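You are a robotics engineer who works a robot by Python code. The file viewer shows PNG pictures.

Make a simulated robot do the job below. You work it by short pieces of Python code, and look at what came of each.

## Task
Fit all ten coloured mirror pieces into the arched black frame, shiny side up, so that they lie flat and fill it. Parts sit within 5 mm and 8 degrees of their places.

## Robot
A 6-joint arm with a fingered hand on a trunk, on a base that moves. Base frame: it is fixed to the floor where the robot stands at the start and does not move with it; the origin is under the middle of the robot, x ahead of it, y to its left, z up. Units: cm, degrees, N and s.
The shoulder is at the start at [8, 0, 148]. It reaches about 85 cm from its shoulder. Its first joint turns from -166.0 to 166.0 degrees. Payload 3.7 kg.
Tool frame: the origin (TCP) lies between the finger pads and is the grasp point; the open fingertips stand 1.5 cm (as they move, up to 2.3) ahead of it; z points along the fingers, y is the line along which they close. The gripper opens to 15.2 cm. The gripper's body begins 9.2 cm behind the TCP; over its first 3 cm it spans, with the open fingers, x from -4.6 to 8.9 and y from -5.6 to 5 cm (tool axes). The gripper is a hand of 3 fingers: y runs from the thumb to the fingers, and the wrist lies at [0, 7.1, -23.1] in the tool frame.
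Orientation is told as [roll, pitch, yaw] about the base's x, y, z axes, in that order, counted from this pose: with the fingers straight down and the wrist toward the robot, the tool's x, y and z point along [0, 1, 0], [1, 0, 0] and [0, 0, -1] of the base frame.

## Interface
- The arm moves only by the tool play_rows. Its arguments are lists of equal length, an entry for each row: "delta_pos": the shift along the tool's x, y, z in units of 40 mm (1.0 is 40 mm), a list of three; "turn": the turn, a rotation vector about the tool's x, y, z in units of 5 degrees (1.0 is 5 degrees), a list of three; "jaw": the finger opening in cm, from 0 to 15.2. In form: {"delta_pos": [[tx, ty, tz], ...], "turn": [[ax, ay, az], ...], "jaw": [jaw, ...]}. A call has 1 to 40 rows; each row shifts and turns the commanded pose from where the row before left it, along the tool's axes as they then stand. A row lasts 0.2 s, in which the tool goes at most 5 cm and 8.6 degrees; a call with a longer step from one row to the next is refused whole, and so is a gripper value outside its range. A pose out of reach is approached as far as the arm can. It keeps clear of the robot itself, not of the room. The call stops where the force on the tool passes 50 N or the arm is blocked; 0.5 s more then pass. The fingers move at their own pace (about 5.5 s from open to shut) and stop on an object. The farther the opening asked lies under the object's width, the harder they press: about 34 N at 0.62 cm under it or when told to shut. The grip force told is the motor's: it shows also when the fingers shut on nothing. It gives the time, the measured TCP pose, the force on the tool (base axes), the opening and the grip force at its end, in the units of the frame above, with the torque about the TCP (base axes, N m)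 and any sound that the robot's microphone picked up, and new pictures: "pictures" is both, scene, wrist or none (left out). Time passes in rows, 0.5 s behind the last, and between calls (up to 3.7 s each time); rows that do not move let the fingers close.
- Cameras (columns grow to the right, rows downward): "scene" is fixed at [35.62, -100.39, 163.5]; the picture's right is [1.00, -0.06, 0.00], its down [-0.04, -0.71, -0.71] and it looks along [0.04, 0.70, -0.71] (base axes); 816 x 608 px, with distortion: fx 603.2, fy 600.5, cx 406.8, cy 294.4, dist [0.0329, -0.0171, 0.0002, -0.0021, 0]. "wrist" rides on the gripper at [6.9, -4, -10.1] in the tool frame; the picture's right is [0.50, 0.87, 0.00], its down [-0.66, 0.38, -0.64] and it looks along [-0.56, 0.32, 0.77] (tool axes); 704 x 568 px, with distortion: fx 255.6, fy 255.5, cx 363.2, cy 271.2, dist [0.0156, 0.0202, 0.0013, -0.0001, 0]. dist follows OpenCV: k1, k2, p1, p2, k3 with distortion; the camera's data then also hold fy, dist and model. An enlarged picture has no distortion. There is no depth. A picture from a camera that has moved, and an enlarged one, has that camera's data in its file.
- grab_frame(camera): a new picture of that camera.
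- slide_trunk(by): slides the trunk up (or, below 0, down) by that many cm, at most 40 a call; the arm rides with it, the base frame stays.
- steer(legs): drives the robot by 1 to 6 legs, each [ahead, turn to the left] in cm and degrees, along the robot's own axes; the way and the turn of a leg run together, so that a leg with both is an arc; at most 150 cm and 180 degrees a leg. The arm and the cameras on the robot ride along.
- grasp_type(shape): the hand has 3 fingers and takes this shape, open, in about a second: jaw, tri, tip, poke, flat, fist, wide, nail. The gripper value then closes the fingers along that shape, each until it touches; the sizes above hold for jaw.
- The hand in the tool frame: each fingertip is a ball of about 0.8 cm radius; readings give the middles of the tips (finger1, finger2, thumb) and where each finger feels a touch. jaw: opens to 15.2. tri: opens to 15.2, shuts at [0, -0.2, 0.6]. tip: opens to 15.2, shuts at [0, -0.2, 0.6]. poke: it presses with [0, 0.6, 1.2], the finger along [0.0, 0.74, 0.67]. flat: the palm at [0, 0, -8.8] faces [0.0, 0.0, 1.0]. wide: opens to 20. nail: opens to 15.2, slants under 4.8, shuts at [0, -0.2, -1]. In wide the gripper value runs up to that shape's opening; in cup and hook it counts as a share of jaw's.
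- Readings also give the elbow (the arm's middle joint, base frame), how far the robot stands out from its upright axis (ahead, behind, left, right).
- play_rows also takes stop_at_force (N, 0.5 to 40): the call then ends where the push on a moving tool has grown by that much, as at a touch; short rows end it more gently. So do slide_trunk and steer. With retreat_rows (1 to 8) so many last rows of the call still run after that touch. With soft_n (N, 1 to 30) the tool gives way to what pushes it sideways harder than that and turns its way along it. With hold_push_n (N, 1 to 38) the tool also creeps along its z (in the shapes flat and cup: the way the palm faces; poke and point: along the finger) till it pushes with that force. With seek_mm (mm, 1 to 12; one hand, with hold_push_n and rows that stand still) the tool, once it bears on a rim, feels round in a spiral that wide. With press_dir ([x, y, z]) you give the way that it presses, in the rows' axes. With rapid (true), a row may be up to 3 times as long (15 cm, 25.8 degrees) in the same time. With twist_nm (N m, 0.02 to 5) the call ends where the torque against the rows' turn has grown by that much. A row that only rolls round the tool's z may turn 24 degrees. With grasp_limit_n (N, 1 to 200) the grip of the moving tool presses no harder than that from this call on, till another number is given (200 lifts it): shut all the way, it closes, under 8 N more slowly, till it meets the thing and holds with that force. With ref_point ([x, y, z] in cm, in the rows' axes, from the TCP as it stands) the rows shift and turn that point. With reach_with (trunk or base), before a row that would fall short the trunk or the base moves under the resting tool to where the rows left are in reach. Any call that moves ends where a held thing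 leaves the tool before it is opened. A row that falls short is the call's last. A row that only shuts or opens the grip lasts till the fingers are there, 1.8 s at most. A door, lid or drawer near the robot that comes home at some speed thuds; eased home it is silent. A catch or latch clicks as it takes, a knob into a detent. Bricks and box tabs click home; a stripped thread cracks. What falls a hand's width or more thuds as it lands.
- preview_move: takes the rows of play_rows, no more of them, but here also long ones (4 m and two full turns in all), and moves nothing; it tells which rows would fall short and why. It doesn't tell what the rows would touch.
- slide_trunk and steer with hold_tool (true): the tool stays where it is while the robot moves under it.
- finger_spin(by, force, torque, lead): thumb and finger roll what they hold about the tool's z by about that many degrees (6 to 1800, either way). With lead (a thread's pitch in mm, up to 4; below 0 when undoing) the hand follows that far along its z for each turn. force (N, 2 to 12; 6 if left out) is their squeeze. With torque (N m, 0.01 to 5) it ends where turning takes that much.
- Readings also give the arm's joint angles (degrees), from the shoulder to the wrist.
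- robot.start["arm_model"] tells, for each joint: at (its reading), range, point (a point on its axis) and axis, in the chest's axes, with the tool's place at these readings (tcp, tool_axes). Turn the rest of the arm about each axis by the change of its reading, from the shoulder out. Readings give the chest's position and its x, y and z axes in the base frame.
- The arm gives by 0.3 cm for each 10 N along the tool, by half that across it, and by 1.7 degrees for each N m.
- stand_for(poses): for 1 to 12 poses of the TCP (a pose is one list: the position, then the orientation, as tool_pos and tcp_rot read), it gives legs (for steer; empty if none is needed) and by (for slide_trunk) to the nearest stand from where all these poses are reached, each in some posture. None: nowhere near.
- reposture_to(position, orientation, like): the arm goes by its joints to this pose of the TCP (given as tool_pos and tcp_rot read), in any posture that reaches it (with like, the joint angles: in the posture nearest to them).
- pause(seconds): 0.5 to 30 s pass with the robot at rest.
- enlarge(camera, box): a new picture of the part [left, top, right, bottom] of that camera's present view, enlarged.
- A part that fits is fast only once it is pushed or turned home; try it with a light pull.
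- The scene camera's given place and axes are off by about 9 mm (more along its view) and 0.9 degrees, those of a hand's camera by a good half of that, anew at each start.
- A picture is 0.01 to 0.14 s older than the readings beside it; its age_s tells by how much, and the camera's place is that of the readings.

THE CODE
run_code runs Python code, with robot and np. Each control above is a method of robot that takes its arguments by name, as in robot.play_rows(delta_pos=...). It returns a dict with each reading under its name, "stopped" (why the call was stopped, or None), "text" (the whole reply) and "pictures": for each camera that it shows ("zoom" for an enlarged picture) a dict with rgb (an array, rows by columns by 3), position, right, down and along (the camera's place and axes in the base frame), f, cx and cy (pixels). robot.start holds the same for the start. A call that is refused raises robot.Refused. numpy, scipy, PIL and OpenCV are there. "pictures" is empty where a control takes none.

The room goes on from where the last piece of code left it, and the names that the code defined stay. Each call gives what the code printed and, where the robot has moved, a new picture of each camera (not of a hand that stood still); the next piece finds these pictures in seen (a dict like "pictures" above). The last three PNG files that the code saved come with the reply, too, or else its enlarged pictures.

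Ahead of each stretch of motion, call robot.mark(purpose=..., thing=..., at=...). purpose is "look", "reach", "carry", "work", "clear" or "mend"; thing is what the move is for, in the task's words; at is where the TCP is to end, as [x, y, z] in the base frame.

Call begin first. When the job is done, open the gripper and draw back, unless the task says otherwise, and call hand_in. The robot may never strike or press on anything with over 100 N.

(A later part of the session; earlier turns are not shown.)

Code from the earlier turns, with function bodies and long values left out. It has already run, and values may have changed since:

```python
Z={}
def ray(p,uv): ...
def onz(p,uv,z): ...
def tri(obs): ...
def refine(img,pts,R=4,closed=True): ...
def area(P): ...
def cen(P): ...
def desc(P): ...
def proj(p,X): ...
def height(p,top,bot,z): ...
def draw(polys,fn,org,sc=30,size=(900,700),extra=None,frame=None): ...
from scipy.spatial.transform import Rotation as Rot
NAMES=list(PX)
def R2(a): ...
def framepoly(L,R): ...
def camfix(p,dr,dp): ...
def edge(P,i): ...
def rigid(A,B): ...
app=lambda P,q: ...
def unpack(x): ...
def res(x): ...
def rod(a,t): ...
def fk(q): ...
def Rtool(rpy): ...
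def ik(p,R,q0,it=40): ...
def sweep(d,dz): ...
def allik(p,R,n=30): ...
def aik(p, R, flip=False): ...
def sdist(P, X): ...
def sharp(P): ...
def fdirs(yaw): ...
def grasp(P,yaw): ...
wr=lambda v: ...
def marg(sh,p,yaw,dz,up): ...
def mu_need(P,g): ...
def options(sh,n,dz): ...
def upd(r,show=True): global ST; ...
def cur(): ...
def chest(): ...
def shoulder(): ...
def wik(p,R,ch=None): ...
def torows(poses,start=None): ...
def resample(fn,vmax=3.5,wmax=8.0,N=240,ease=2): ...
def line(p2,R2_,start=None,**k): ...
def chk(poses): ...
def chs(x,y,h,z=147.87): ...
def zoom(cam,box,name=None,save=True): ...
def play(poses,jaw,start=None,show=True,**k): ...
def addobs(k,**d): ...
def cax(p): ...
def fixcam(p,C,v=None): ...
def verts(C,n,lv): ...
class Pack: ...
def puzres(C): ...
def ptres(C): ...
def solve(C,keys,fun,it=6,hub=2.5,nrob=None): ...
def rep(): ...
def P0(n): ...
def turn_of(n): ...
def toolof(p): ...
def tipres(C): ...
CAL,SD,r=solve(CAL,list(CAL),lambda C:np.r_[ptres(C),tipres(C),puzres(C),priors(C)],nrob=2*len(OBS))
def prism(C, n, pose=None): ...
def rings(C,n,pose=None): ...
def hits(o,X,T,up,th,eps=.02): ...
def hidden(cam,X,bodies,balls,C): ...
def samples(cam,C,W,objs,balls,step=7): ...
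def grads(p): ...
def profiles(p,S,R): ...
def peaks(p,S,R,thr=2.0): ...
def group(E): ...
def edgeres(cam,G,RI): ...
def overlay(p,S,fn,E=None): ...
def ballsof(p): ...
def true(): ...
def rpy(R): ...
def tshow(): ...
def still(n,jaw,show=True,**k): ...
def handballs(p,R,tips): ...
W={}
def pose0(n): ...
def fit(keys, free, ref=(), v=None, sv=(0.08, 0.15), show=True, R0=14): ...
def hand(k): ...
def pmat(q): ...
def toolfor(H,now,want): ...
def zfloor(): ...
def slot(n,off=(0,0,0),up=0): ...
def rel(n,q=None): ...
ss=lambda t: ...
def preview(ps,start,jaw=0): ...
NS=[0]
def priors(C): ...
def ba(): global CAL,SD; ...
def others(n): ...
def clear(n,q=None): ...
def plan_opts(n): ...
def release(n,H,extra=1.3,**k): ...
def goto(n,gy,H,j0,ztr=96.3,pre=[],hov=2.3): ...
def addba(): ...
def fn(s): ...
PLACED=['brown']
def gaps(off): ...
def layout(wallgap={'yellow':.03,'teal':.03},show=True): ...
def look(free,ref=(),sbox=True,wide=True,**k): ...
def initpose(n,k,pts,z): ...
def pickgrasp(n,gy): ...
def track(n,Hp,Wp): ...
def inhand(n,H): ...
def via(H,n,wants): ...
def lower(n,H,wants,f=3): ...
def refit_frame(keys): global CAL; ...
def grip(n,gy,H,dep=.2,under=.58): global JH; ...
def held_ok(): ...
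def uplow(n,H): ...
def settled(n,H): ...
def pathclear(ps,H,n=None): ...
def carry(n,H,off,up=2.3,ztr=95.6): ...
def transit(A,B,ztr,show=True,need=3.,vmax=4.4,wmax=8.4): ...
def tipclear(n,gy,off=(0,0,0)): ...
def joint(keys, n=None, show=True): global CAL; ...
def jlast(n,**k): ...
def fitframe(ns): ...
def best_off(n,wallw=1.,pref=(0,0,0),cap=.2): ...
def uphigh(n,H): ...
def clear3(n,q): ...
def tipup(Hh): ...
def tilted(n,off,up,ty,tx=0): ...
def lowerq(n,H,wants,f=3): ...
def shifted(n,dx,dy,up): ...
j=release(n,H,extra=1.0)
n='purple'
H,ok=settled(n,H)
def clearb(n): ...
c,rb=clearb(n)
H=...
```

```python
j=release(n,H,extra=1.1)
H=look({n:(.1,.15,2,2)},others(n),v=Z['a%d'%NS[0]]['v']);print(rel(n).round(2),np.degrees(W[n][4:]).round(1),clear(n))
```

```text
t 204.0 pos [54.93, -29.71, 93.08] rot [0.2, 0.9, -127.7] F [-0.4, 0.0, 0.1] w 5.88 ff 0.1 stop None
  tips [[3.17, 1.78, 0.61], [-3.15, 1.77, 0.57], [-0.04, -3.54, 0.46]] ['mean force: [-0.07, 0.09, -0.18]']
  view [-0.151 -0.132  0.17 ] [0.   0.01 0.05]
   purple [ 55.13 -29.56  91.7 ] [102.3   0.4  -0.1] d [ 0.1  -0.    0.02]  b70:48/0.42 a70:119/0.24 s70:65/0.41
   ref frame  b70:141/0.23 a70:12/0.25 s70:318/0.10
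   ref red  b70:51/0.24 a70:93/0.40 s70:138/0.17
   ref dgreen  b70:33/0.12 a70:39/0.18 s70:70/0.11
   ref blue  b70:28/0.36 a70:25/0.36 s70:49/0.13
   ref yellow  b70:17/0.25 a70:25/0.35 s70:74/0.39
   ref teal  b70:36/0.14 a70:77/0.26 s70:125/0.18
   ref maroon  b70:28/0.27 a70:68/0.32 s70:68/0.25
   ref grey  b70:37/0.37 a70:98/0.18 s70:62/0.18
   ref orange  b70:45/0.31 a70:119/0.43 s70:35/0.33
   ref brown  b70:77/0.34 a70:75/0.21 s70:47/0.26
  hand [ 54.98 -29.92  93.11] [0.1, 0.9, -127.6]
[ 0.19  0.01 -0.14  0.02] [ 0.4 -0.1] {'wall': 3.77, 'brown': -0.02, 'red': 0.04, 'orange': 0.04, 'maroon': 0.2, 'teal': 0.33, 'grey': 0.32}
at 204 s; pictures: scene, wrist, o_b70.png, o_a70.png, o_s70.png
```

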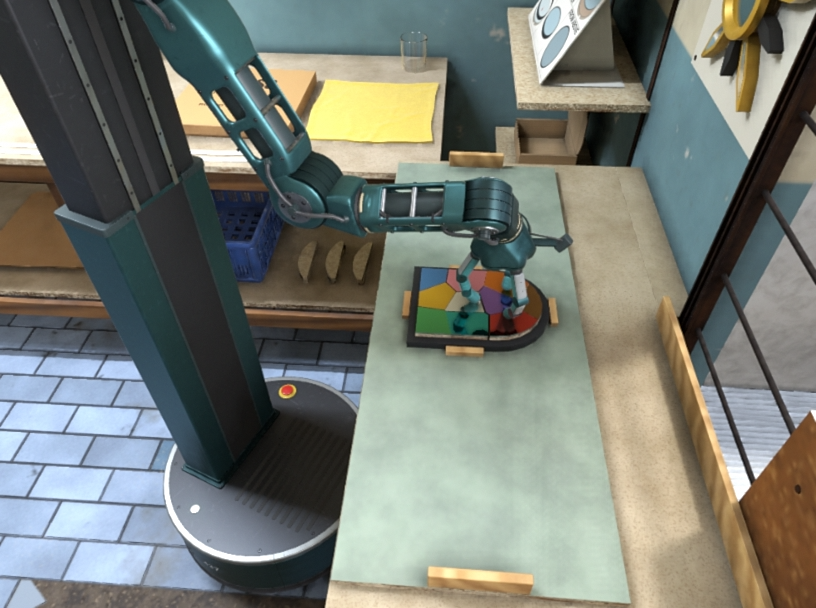

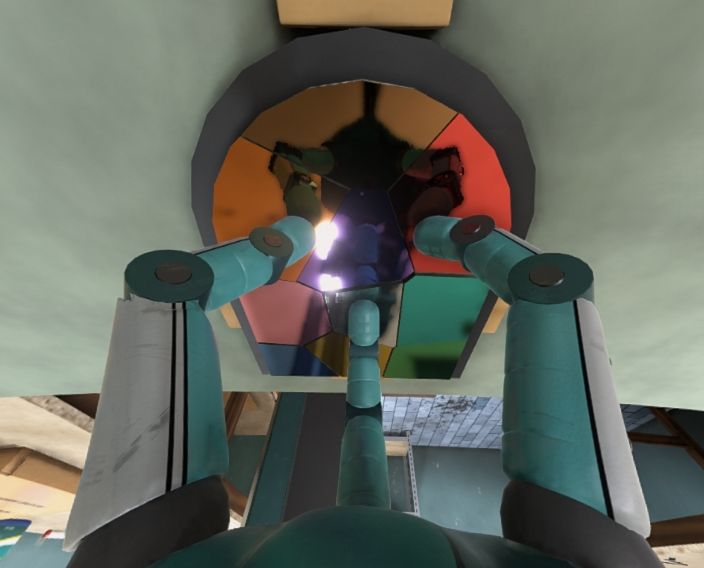

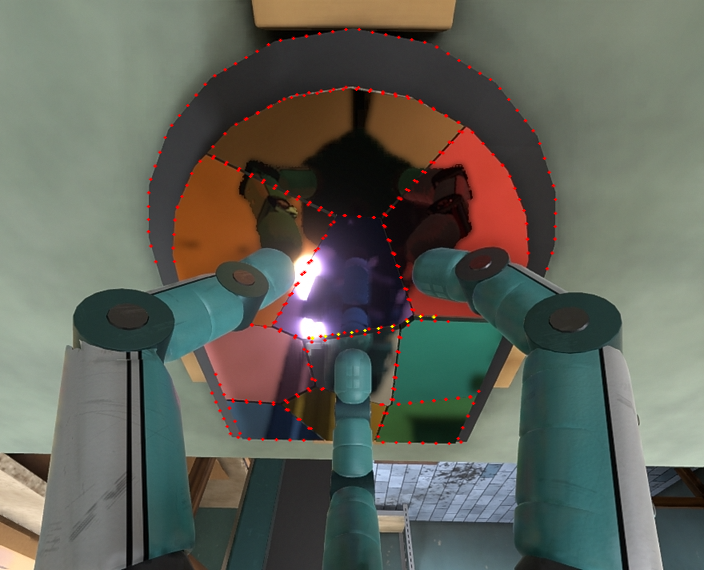

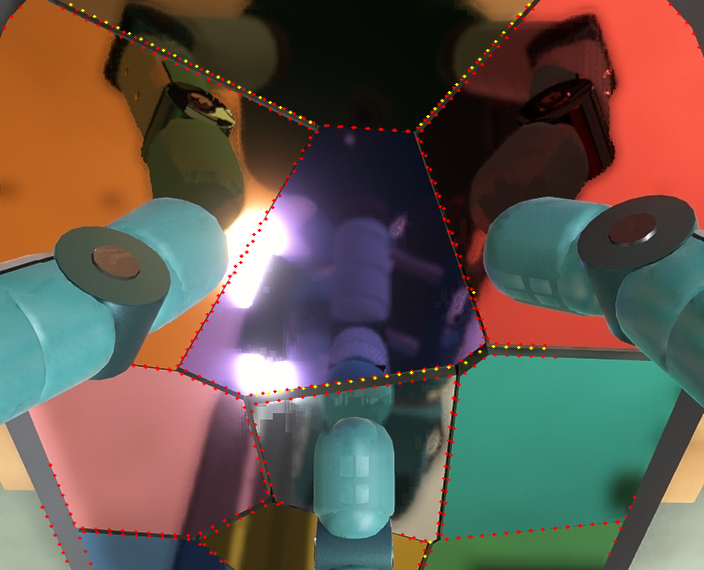

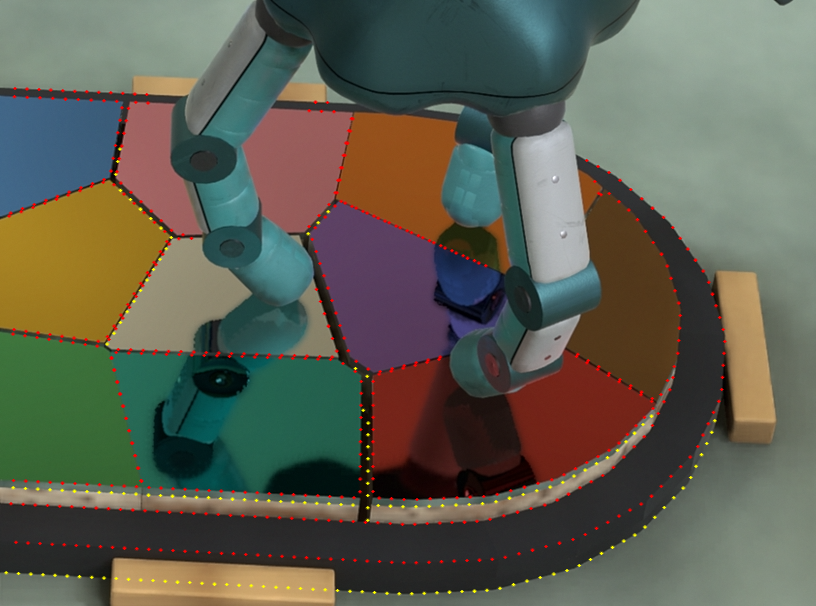

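```python
PLACED.append('purple')
tg=np.array([51.,-13,105]);R1=Rtool([0,0,-120]);rv=Rot.from_matrix(H[1].T@R1).as_rotvec()
def fn(s):
    p=H[0]+s**2*(tg-H[0]);p[2]=H[0][2]+(1-(1-s)**2)*(tg[2]-H[0][2]);return p,H[1]@Rot.from_rotvec(s**2*rv).as_matrix()
ps=resample(fn,1.5,8);print(len(ps),chk(ps))
if chk(ps)[0]>1 and preview(ps,H,15.2):
    robot.mark(purpose='clear',thing='arched frame with the mirror pieces',at=tg.tolist())
    play(ps,[j]*2+[15.2]*(len(ps)-2),H)
    zoom('scene',[402,256,502,356],'fL',False);zoom('scene',[458,256,558,356],'fR',False)
    joint(['fL','fR'],show=False)
    fit(['fL','fR','b70','a70'],{m:(.04,.06,.6,.8) for m in NAMES},['frame'],v=Z['a70']['v'],sv=(.15,.2),show=False)
    for m in NAMES: r_=rel(m);print('%-7s off %.1f mm  turn %.1f deg  height %+.1f mm  tilt %.1f deg'%(m,10*np.hypot(*r_[:2]),r_[2],10*r_[3],np.degrees(np.hypot(*W[m][4:]))))
    print('frame',CAL['fp'])
    zoom('scene',[395,245,565,372],'final')
```

```text
18 (np.float64(8.4), array([ -32.,   19.,  114.,   34., -106.,  140.]))
t 208.0 pos [50.94, -12.91, 104.98] rot [0.2, 0.4, -120.4] F [0.6, -0.8, 0.0] w 15.12 ff 0.0 stop None
  tips [[7.27, 4.16, 0.54], [-7.33, 4.16, 0.59], [-0.02, -8.49, 0.61]] []
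red     off 1.2 mm  turn 0.3 deg  height +0.0 mm  tilt 0.2 deg
dgreen  off 1.4 mm  turn 0.0 deg  height -0.2 mm  tilt 0.1 deg
blue    off 0.9 mm  turn -0.2 deg  height -0.1 mm  tilt 1.2 deg
yellow  off 1.1 mm  turn -0.0 deg  height -0.1 mm  tilt 0.4 deg
teal    off 1.5 mm  turn 0.3 deg  height -0.0 mm  tilt 0.1 deg
maroon  off 1.0 mm  turn -0.2 deg  height +0.2 mm  tilt 0.3 deg
grey    off 0.8 mm  turn -0.1 deg  height +0.1 mm  tilt 0.3 deg
purple  off 1.8 mm  turn -0.2 deg  height +0.3 mm  tilt 0.5 deg
orange  off 0.8 mm  turn 0.0 deg  height +0.2 mm  tilt 0.2 deg
brown   off 1.0 mm  turn 0.2 deg  height -0.1 mm  tilt 0.9 deg
frame [ 42.01339138 -27.90805031  -0.14046943]
at 208 s; pictures: scene, wrist, o_b70.png, o_a70.png, final.png
```

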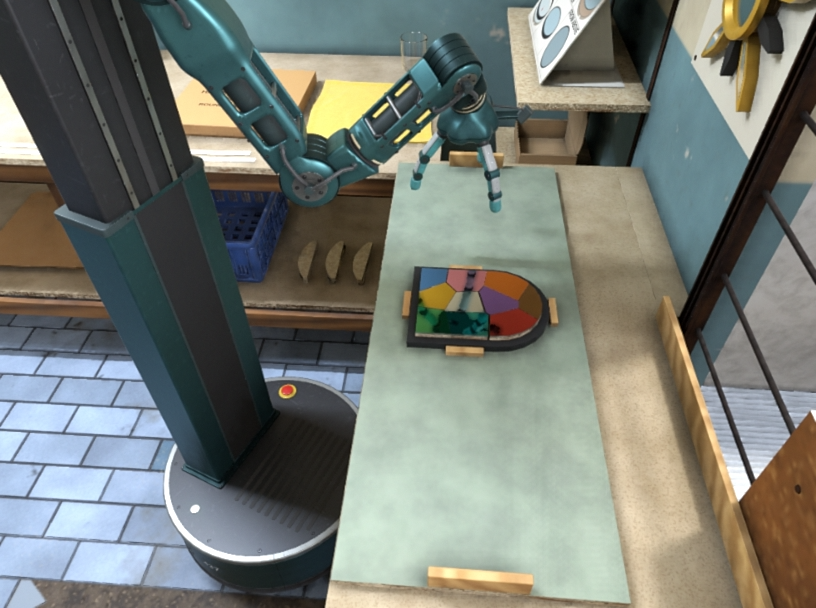

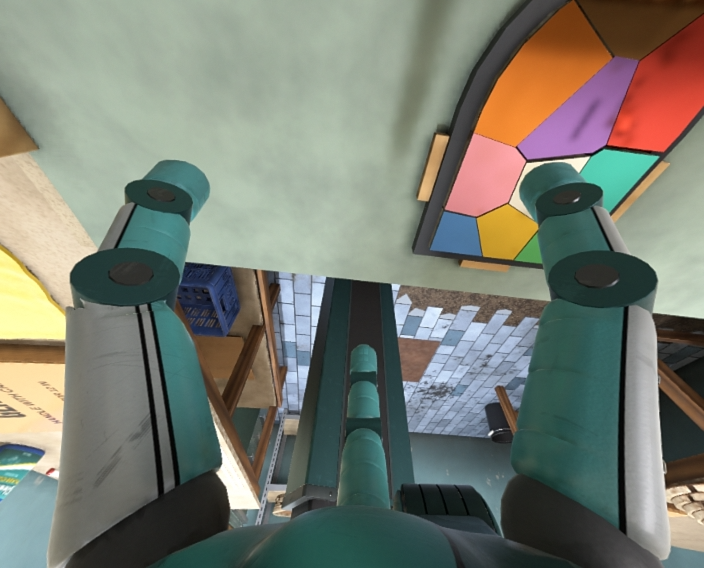

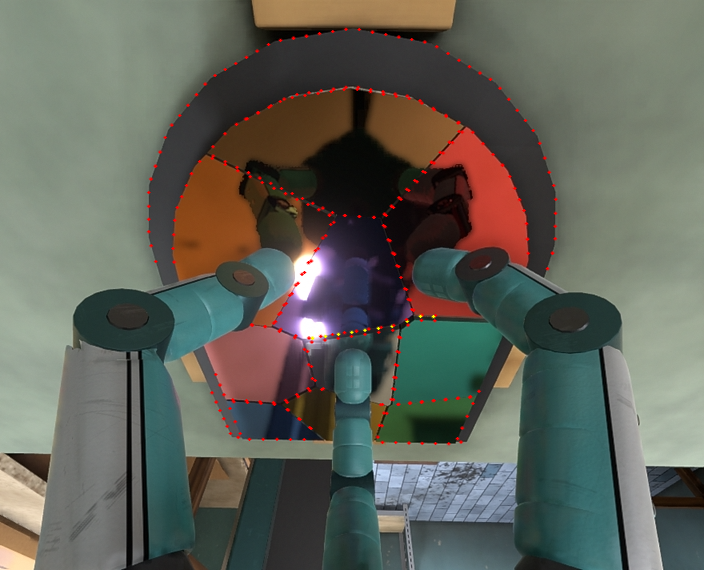

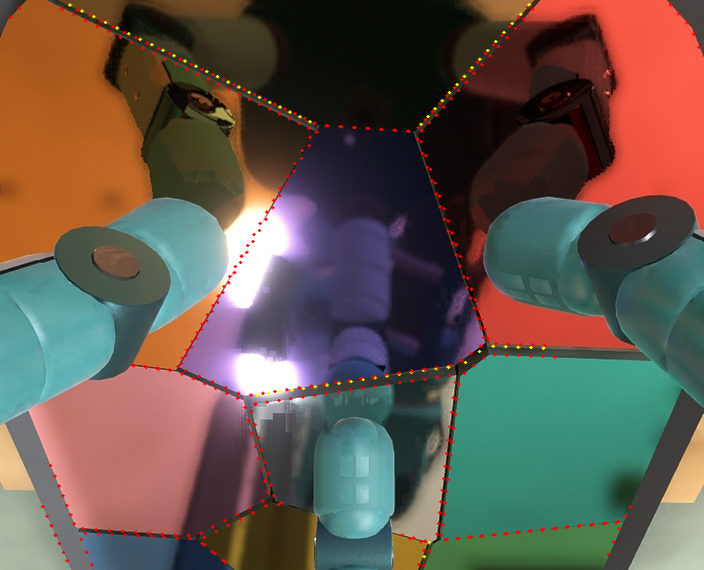

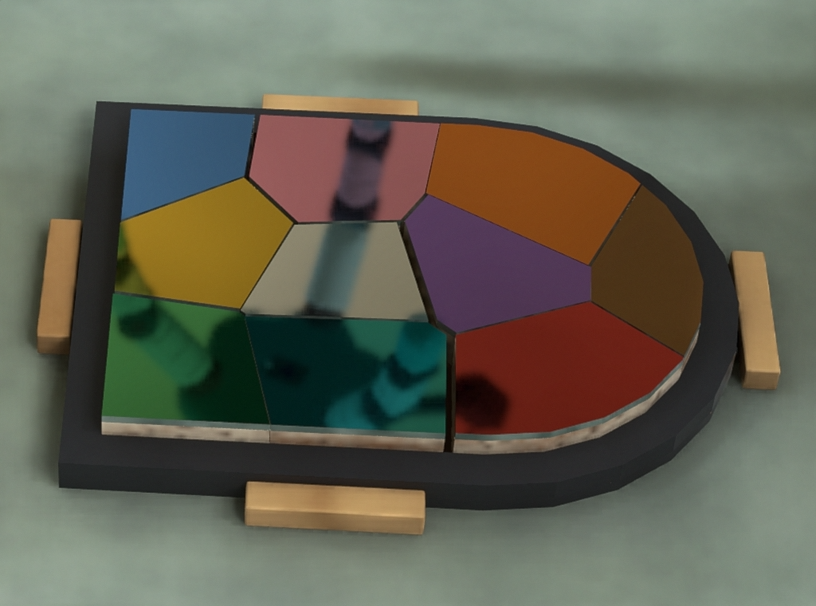

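Request:
hand_in()

```text
Handed in.
```

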